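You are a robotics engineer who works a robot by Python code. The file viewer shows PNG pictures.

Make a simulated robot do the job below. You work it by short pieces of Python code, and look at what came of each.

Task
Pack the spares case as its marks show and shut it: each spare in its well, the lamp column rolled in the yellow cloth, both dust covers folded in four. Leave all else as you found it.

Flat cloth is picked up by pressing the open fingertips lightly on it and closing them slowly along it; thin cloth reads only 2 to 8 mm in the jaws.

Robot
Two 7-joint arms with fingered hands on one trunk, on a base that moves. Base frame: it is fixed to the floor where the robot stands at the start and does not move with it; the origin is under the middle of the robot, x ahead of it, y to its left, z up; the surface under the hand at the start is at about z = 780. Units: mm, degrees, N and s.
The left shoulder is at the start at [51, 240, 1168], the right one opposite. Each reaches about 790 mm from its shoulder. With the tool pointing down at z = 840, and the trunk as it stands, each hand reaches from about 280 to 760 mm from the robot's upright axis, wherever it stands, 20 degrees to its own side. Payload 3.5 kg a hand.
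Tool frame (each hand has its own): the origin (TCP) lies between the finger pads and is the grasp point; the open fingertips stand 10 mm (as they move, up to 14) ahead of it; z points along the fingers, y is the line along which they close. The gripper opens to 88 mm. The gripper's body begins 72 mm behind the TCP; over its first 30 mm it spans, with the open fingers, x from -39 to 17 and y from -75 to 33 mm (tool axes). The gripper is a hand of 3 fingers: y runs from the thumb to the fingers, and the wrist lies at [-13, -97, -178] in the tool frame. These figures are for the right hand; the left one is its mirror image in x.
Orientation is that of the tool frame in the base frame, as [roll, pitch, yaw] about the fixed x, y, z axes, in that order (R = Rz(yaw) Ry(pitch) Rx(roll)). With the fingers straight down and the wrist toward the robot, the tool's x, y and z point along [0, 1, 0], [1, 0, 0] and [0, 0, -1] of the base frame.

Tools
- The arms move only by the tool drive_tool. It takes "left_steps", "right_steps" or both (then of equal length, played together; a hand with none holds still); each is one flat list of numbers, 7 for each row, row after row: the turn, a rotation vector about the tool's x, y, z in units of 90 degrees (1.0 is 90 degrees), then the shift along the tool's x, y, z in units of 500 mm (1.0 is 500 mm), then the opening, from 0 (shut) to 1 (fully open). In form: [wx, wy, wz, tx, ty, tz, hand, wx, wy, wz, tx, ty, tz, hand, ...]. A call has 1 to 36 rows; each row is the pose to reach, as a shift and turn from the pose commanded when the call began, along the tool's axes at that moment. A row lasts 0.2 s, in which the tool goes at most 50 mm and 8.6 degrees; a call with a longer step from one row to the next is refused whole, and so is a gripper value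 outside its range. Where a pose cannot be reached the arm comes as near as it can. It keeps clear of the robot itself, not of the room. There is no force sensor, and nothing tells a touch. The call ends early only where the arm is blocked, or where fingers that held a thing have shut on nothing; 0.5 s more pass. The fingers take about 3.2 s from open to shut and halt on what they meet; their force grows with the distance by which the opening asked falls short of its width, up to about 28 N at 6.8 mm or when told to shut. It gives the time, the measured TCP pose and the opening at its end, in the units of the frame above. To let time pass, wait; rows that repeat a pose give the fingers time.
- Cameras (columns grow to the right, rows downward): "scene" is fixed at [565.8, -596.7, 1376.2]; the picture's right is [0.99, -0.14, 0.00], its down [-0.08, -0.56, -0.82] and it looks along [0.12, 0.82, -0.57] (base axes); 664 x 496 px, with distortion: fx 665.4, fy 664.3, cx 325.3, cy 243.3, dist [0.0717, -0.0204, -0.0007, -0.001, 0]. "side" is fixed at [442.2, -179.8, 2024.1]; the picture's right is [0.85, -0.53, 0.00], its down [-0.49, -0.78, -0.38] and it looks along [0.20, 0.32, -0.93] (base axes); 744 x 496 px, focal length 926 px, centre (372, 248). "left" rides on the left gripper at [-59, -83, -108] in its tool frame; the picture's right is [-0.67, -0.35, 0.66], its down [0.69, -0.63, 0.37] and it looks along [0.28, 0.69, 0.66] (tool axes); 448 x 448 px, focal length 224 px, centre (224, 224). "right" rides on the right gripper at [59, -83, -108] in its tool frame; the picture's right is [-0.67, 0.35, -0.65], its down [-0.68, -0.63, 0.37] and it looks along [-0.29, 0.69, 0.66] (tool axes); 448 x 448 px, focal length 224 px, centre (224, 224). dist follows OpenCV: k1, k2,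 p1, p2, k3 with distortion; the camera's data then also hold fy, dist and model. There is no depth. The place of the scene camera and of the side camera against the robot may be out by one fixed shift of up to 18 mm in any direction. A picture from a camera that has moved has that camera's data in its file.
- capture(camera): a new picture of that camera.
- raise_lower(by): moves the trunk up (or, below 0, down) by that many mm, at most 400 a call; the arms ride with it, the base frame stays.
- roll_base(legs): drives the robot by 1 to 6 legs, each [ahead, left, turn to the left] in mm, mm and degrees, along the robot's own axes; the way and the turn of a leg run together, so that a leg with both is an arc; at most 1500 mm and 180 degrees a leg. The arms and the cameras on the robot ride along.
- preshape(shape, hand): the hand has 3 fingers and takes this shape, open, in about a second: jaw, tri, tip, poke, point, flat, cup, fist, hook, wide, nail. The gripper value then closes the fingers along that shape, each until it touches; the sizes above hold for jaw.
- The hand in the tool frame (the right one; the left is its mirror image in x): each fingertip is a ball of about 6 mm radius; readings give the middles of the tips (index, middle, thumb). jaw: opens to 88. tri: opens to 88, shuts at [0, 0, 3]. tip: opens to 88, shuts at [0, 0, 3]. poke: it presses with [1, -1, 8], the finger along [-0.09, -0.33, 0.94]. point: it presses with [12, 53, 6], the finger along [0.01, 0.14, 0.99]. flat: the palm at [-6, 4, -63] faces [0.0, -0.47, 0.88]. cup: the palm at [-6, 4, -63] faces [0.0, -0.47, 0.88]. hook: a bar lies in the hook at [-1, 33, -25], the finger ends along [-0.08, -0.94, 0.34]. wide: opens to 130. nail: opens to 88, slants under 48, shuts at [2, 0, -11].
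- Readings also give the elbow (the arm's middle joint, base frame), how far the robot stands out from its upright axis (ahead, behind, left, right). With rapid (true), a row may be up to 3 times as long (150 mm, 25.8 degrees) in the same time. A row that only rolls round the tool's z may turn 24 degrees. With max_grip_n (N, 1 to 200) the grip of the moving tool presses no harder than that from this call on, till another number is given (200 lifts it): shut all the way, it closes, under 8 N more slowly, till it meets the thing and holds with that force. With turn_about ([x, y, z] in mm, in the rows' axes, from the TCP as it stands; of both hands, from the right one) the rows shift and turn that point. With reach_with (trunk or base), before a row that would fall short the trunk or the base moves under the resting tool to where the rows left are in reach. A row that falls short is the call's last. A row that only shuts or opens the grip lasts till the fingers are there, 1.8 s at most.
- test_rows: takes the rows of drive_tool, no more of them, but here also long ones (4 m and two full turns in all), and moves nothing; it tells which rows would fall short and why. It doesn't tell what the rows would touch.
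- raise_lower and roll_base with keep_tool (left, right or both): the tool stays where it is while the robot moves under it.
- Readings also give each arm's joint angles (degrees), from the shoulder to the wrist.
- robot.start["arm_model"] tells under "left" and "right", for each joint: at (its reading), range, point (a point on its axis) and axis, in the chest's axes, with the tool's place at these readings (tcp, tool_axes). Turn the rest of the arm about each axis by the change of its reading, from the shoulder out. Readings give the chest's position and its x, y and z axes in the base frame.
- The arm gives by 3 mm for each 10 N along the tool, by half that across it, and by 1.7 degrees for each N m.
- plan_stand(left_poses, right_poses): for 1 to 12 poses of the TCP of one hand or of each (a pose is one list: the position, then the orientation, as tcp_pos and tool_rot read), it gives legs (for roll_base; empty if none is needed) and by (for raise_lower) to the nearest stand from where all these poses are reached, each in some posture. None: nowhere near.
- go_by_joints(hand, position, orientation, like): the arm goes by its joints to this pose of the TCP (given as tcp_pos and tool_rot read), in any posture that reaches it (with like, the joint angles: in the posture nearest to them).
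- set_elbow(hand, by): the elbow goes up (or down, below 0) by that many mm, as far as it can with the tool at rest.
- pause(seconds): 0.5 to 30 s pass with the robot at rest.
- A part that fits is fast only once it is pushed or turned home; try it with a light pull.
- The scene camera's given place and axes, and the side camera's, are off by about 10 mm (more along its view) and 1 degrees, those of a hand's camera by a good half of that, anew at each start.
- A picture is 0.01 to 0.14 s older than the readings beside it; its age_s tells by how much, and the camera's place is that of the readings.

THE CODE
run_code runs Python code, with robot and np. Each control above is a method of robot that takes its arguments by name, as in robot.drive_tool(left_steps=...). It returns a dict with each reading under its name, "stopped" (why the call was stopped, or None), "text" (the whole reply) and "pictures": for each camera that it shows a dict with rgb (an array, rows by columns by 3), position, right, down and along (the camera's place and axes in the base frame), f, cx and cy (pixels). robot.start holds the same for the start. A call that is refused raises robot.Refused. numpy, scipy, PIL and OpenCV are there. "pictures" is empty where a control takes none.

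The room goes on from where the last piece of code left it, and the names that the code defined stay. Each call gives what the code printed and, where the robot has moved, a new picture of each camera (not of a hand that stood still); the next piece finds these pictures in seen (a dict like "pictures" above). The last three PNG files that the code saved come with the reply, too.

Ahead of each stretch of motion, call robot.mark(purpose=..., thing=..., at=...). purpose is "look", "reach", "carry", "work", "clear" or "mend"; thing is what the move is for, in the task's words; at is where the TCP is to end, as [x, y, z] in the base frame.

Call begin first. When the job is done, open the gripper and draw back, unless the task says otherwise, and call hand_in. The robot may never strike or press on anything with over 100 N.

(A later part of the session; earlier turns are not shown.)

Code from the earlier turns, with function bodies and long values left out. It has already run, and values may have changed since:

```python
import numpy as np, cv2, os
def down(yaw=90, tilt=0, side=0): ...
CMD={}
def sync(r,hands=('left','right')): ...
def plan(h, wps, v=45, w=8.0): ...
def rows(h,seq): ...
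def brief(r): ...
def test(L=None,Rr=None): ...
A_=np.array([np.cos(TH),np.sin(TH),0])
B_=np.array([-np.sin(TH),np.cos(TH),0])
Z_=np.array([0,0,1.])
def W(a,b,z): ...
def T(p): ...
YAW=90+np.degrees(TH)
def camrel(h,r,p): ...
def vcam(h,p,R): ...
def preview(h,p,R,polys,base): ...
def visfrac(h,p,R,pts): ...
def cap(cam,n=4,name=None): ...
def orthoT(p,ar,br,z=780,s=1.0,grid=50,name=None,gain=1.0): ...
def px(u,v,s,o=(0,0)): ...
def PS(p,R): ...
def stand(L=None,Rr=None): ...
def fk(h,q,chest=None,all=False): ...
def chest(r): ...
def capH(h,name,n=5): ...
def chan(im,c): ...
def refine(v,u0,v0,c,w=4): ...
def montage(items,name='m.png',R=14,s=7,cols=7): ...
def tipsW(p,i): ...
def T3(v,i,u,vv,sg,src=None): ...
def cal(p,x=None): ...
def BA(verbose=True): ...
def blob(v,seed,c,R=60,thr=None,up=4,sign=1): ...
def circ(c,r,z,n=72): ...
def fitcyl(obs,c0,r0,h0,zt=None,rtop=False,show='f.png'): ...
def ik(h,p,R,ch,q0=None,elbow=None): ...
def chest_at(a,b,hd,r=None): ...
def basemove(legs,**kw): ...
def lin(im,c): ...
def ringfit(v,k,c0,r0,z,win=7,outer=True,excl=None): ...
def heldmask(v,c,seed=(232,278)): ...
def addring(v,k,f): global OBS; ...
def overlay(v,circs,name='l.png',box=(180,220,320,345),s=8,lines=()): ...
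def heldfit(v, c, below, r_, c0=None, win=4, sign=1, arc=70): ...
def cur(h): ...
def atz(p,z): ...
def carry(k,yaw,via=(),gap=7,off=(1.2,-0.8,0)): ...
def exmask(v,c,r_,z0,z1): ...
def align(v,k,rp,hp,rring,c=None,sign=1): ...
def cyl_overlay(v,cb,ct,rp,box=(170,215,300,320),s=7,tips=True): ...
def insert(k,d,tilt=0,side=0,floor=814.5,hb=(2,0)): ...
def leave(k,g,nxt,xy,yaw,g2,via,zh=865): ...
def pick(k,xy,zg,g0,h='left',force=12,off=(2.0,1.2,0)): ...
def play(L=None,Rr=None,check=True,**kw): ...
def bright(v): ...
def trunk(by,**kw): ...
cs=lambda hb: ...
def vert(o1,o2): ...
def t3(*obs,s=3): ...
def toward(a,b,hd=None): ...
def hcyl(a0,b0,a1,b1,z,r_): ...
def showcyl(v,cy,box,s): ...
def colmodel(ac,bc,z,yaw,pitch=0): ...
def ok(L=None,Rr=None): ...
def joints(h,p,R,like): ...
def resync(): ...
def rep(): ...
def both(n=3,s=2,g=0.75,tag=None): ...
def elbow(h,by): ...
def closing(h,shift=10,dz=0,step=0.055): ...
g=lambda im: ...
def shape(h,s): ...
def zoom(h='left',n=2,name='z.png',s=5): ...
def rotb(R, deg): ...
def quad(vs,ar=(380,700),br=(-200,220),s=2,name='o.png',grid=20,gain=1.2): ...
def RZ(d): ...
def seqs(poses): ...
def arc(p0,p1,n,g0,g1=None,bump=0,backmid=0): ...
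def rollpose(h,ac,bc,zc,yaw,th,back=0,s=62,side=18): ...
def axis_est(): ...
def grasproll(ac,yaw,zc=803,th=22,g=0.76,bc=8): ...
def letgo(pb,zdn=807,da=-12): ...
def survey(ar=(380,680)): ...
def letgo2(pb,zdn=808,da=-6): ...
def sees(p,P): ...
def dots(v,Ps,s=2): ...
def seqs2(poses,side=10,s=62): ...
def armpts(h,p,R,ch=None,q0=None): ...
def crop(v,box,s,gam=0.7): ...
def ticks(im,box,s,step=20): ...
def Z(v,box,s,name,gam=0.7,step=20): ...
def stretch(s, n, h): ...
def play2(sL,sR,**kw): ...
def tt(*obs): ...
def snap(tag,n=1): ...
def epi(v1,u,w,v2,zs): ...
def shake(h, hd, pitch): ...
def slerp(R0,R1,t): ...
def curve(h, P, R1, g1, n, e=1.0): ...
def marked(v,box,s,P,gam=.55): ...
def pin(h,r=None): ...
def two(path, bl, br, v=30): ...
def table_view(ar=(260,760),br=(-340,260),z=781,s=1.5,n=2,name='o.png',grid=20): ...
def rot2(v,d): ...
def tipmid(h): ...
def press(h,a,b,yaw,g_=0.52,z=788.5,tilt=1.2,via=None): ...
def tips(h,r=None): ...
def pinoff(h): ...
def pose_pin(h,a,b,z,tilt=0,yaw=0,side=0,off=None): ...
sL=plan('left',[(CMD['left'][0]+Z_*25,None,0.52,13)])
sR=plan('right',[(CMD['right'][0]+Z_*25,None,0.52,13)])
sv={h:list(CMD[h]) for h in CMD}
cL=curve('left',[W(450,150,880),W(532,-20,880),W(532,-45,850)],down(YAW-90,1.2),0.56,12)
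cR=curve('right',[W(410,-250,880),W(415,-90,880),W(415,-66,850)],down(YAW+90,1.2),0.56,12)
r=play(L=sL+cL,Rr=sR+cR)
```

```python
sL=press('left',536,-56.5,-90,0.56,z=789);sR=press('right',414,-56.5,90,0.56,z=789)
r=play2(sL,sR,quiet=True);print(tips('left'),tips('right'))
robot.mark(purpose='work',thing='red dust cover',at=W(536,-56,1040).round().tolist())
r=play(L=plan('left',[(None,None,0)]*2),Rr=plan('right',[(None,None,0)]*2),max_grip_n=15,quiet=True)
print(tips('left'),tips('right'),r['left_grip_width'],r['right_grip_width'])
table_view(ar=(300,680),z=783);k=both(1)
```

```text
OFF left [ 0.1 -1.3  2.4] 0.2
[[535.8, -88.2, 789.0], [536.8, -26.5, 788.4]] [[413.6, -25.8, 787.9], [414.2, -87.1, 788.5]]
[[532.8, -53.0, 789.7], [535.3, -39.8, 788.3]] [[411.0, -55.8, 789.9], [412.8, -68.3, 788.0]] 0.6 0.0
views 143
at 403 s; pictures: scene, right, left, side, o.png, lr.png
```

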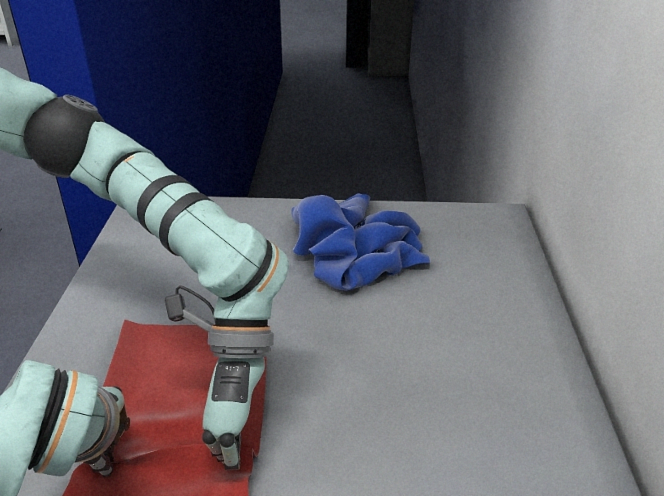

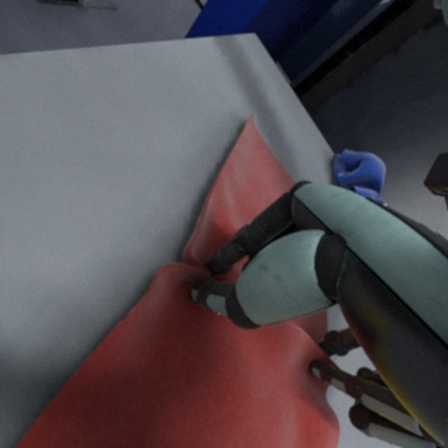

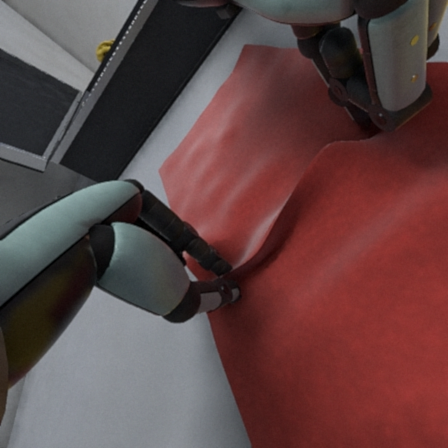

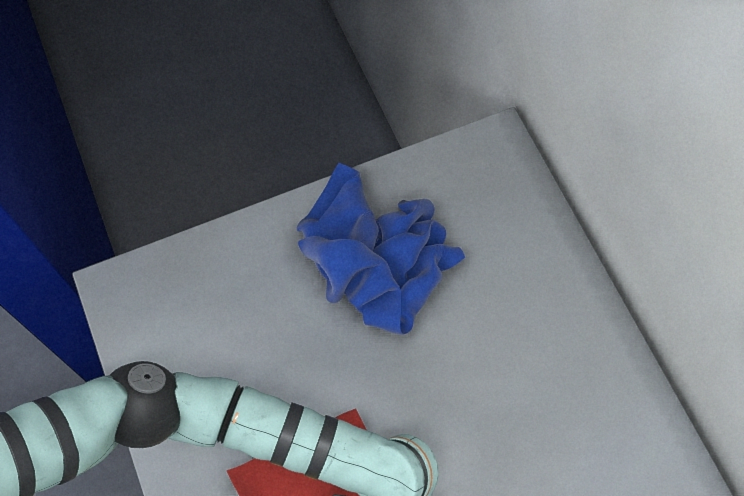

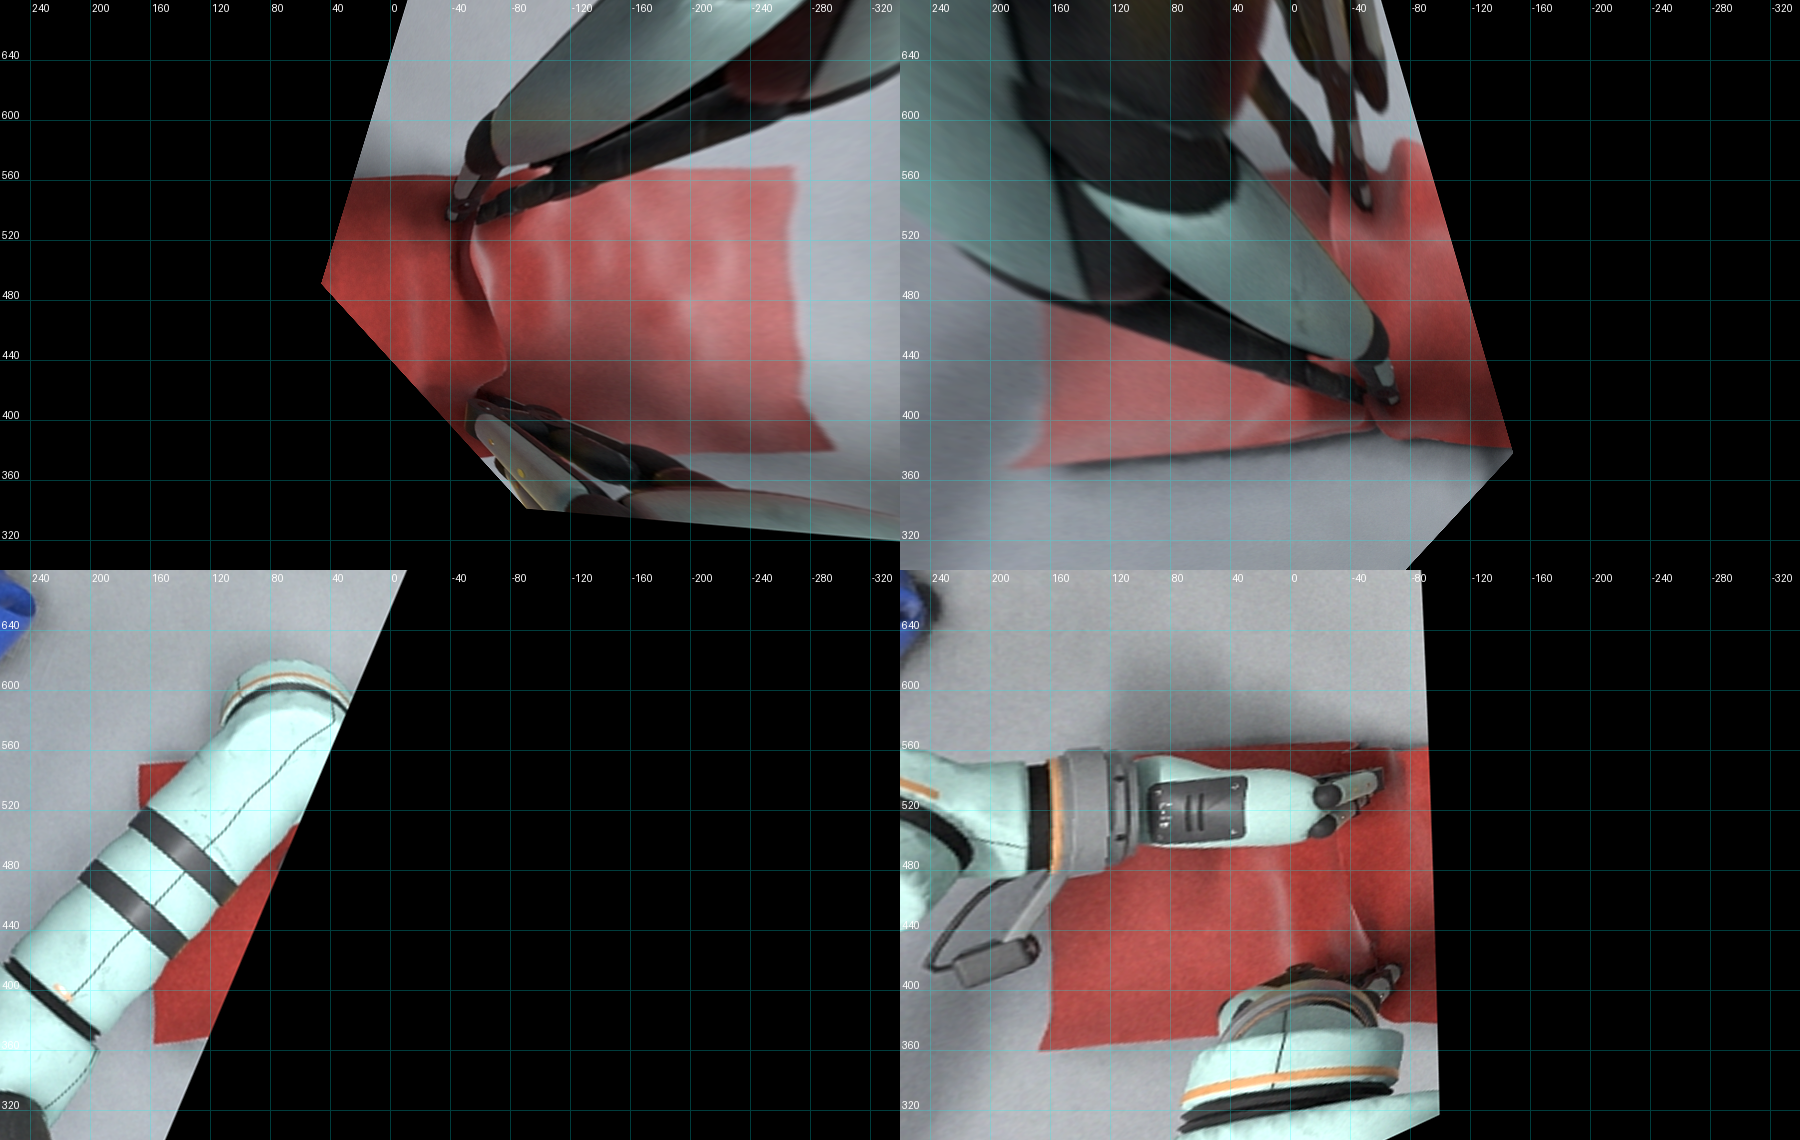

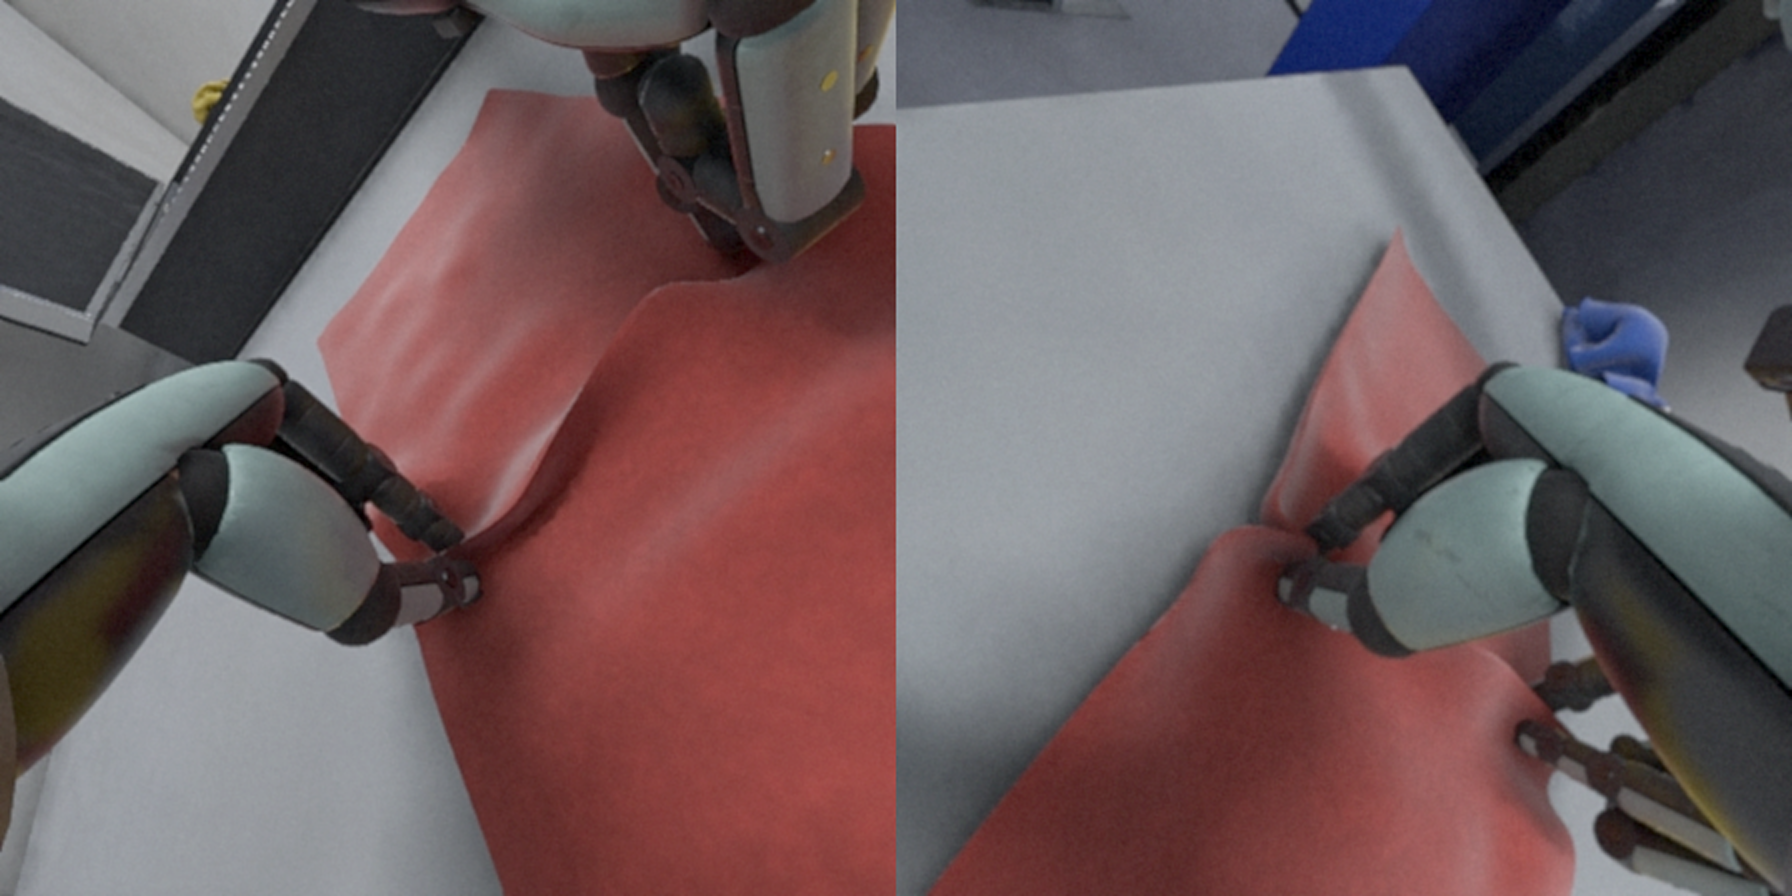

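```python
robot.mark(purpose='mend',thing='red dust cover',at=W(536,-61,789).round().tolist())
r=play(L=plan('left',[(None,None,0.56)]),Rr=plan('right',[(None,None,0.56)]),quiet=True)
print(tips('left'),tips('right'),r['left_grip_width'],r['right_grip_width'])
table_view(ar=(330,610),z=783,s=1.5)
```

```text
[[534.8, -70.9, 788.9], [535.3, -42.3, 789.0]] [[411.6, -42.2, 789.0], [413.3, -70.9, 789.1]] 24.6 23.8
at 405 s; pictures: scene, right, left, side, o.png
```

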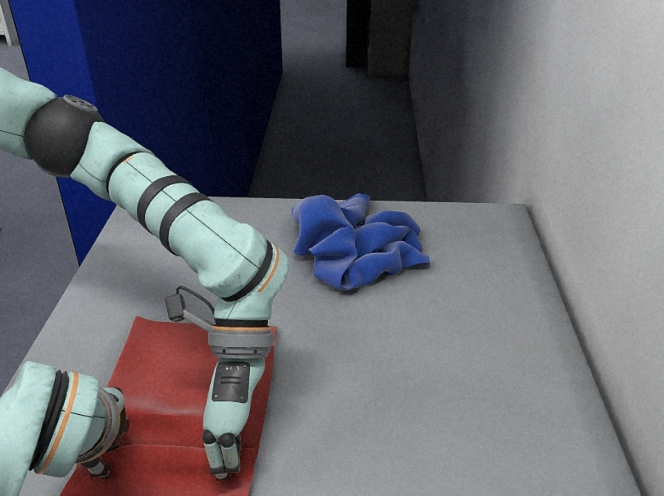

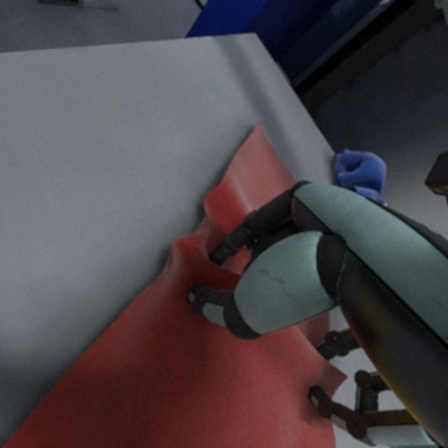

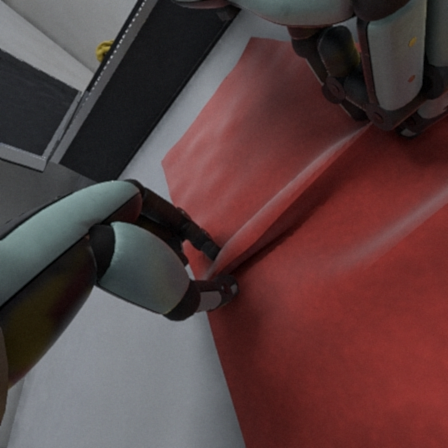

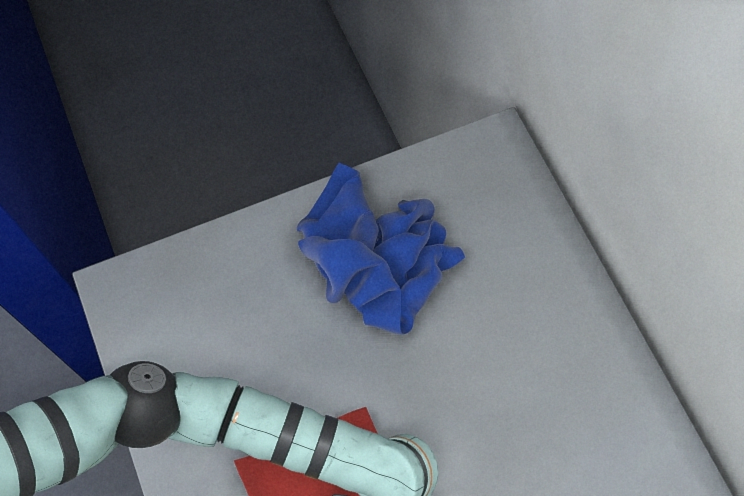

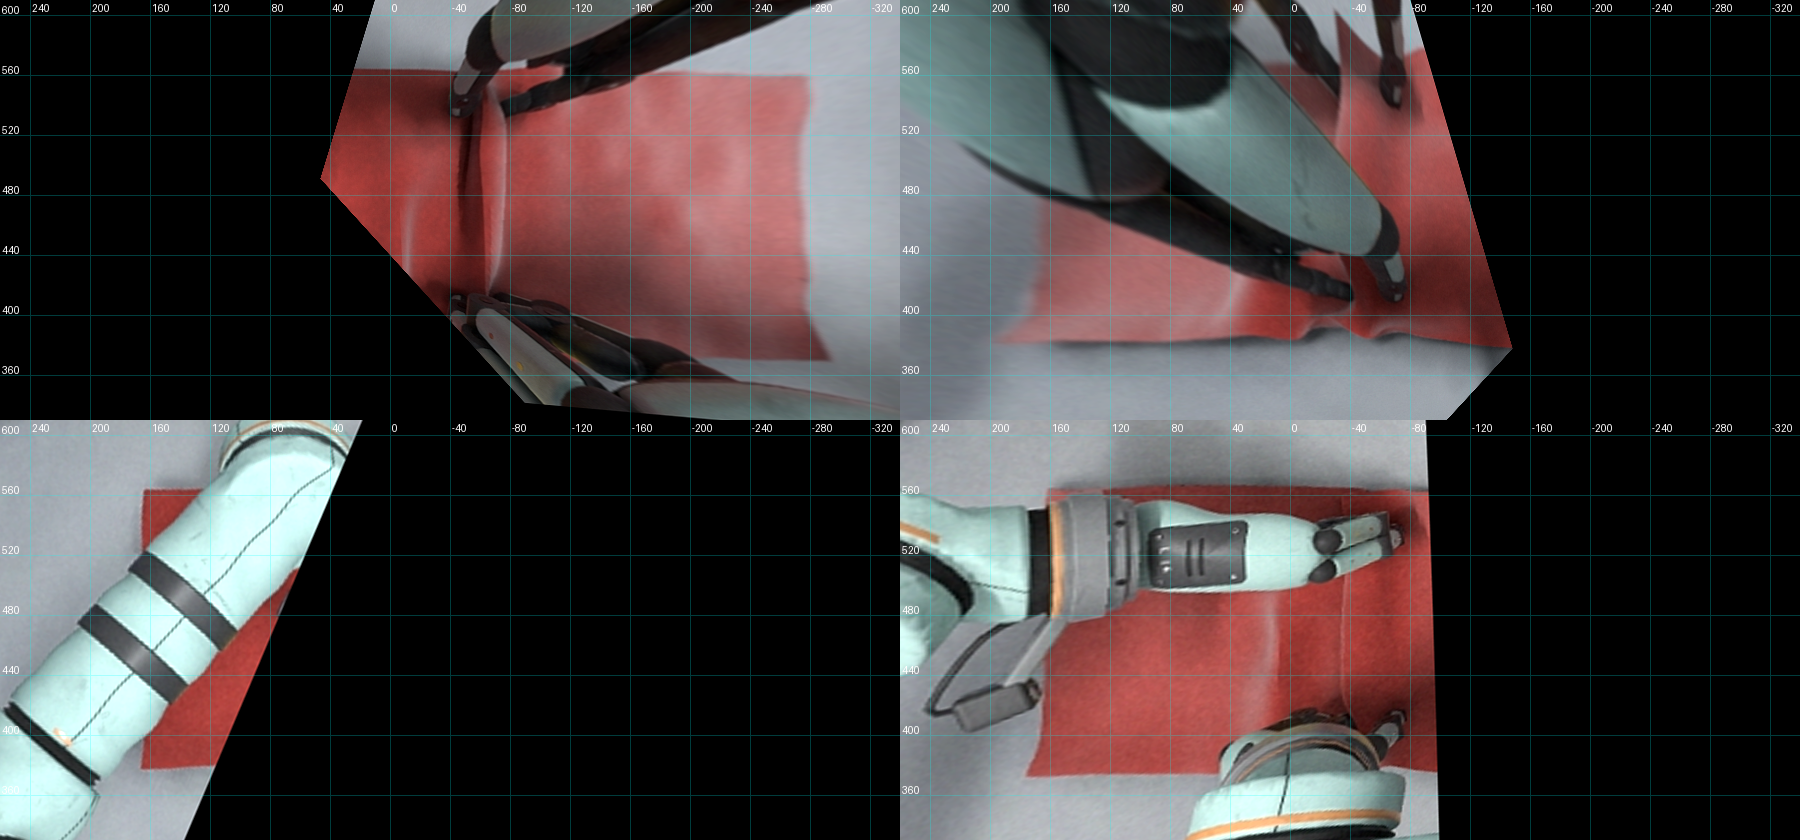

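```python
def closeshift(h,s,n=5):
    p,R,_=CMD[h];return [(p+R[:,1]*s*min(1,(i+1)/n),R,0) for i in range(n+3)]
r=play(L=closeshift('left',13),Rr=closeshift('right',9),max_grip_n=15,quiet=True)
print(tips('left'),tips('right'),r['left_grip_width'],r['right_grip_width'])
table_view(ar=(330,610),z=783,s=1.5)
```

```text
[[534.5, -77.4, 789.3], [535.6, -61.3, 789.6]] [[408.8, -43.4, 787.7], [413.4, -52.7, 788.9]] 11.5 7.8
at 407 s; pictures: scene, right, left, side, o.png
```

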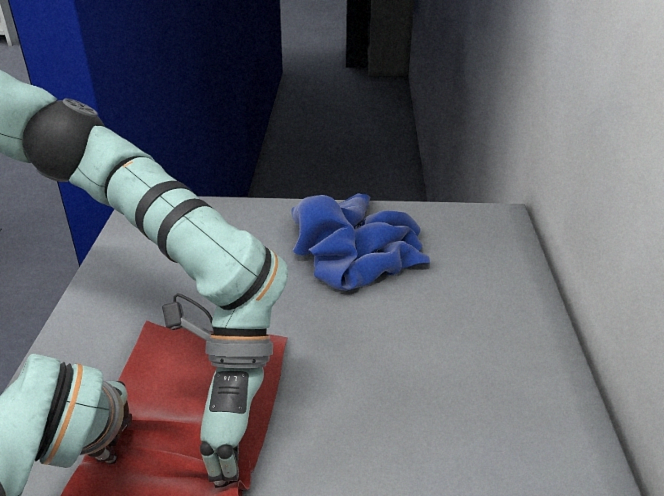

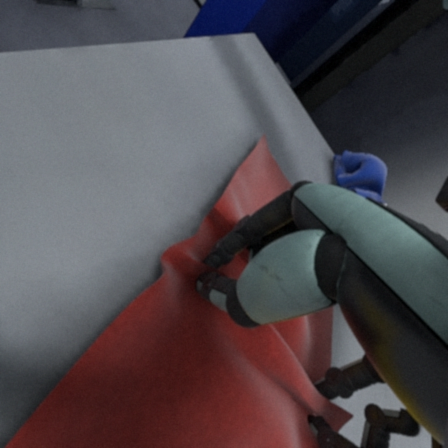

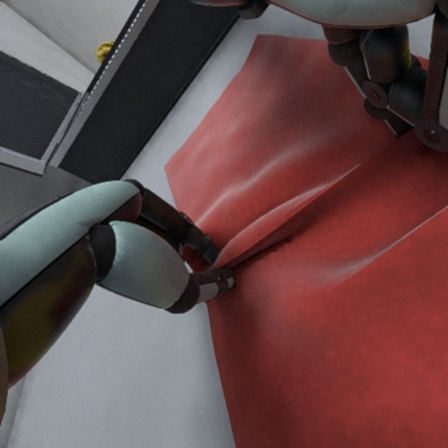

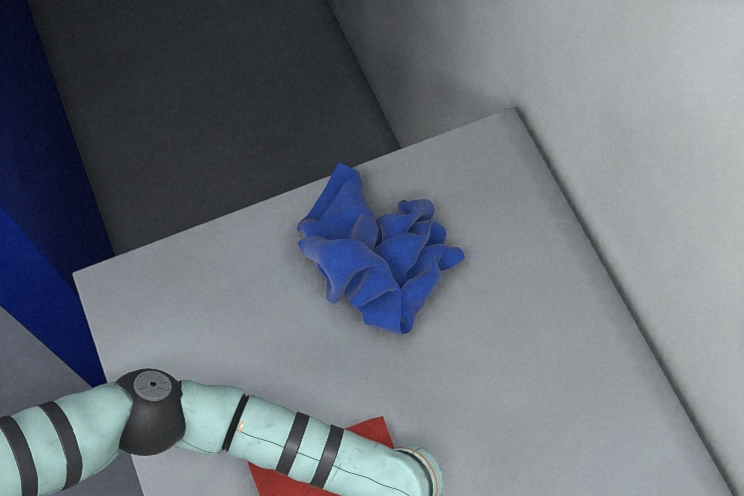

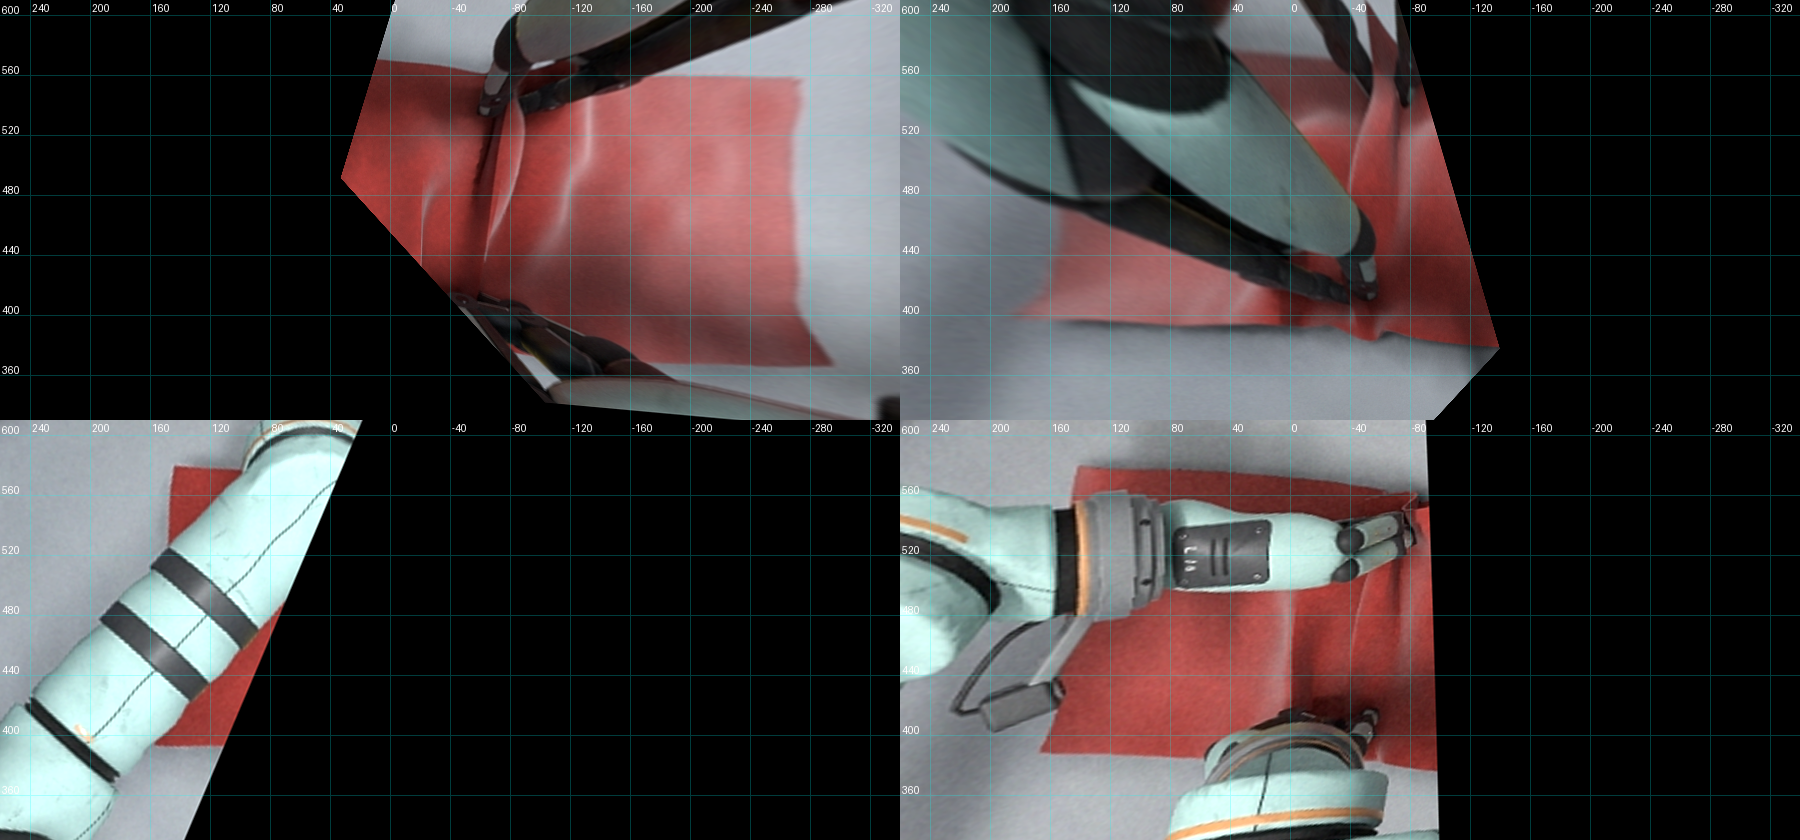

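```python
robot.mark(purpose='work',thing='red dust cover',at=W(536,-56,1040).round().tolist())
r=play(L=plan('left',[(CMD['left'][0]+Z_*5,None,0,2.5),(CMD['left'][0]+Z_*32+B_*4,None,0,9)]),Rr=plan('right',[(CMD['right'][0]+Z_*5,None,0,2.5),(CMD['right'][0]+Z_*32-B_*3,None,0,9)]),quiet=True)
print(tips('left'),tips('right'),r['left_grip_width'],r['right_grip_width'])
table_view(ar=(330,610),z=783,s=1.5,n=3);k=both(1)
```

```text
[[534.6, -73.2, 818.2], [534.0, -60.4, 819.2]] [[413.0, -46.0, 819.3], [415.3, -55.1, 820.7]] 9.0 7.0
views 144
at 409 s; pictures: scene, right, left, side, o.png, lr.png
```

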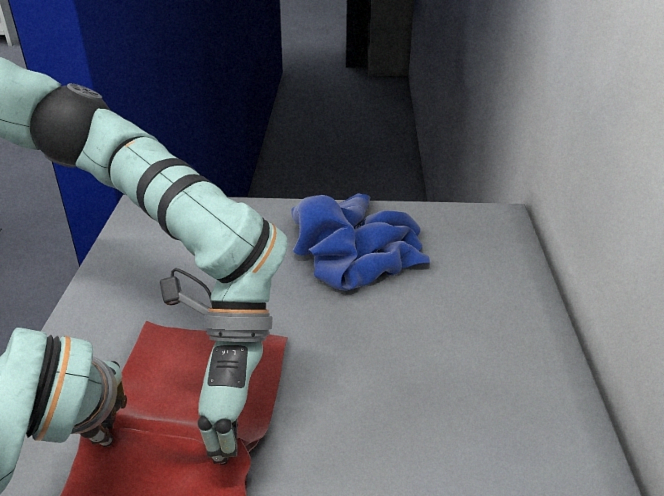

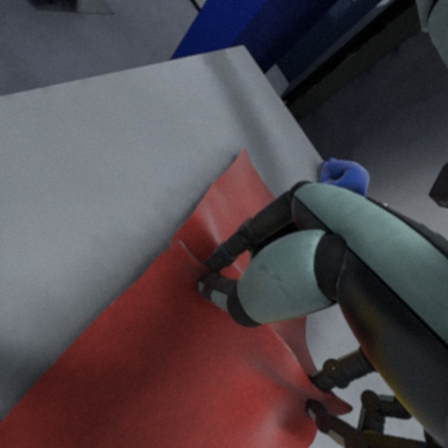

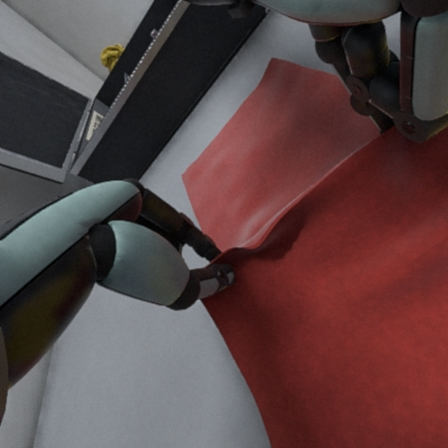

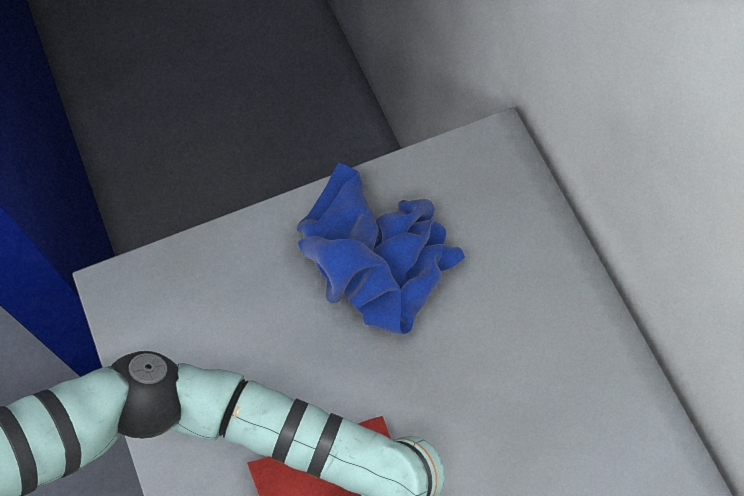

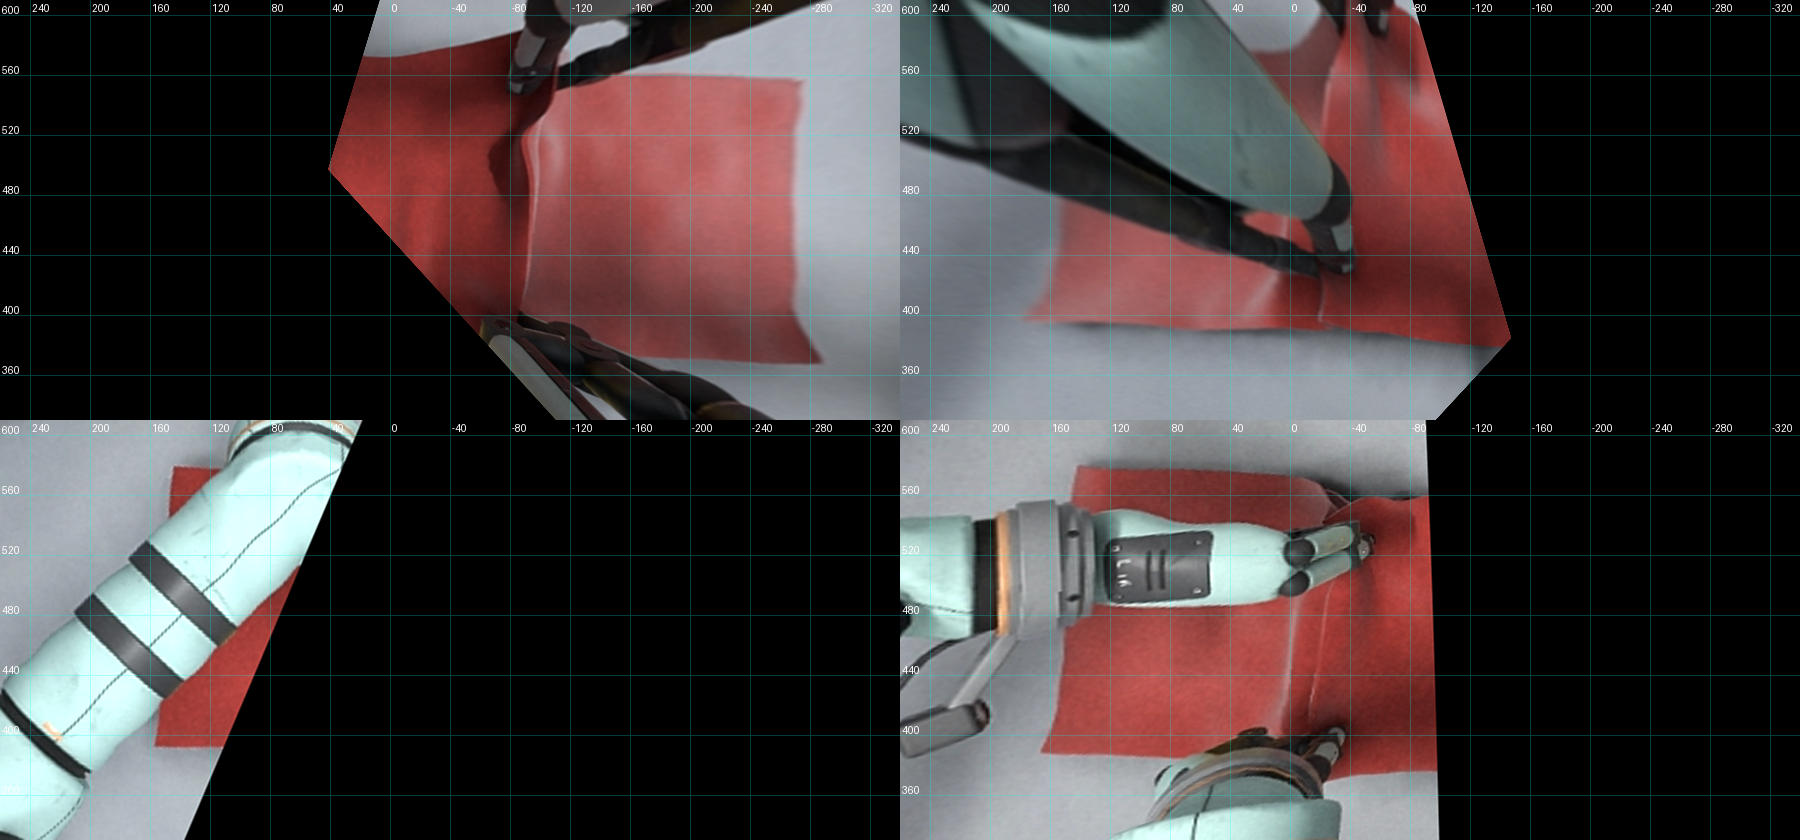

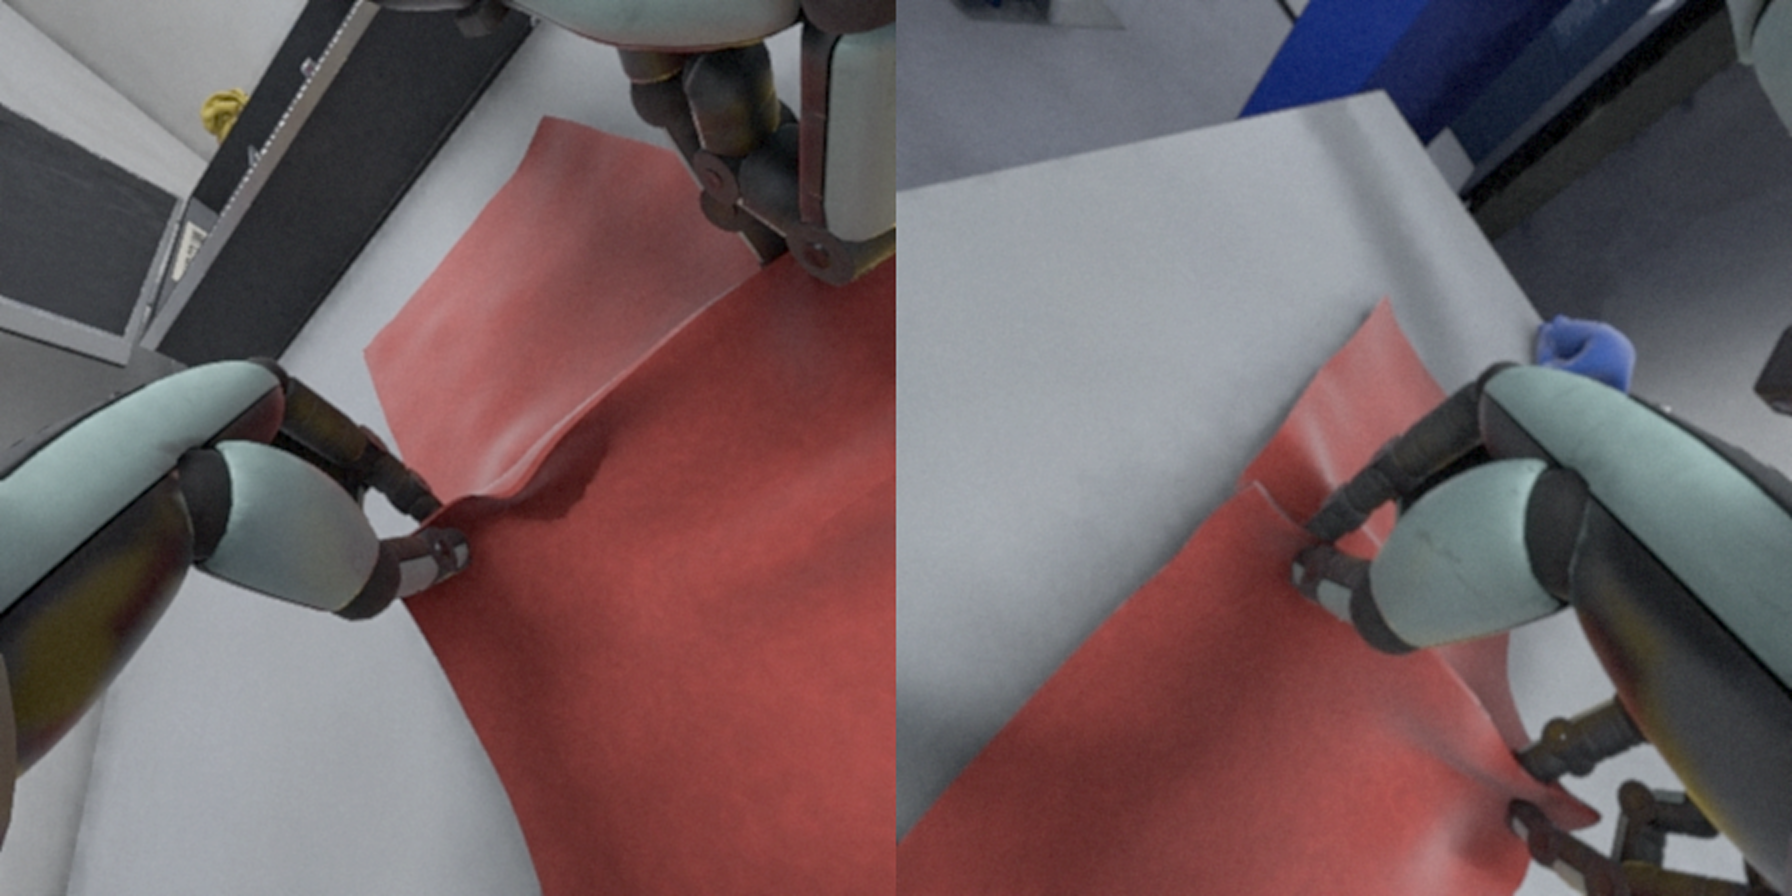

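```python
robot.mark(purpose='mend',thing='red dust cover',at=W(414,-60,793).round().tolist())
r=play(L=plan('left',[(CMD['left'][0]-Z_*26,None,0,9)]),Rr=plan('right',[(CMD['right'][0]-Z_*27.5,None,0,9)]),quiet=True)
r=play(Rr=plan('right',[(CMD['right'][0]-B_*7,None,0.36)]),quiet=True)
print(tips('left'),tips('right'),r['left_grip_width'],r['right_grip_width'])
table_view(ar=(330,610),z=783,s=1.5,n=3);k=both(1)
```

```text
[[533.4, -72.2, 791.0], [533.7, -59.6, 791.6]] [[414.7, -35.7, 789.8], [414.2, -76.5, 790.1]] 3.9 23.5
views 145
at 411 s; pictures: scene, right, left, side, o.png, lr.png
```

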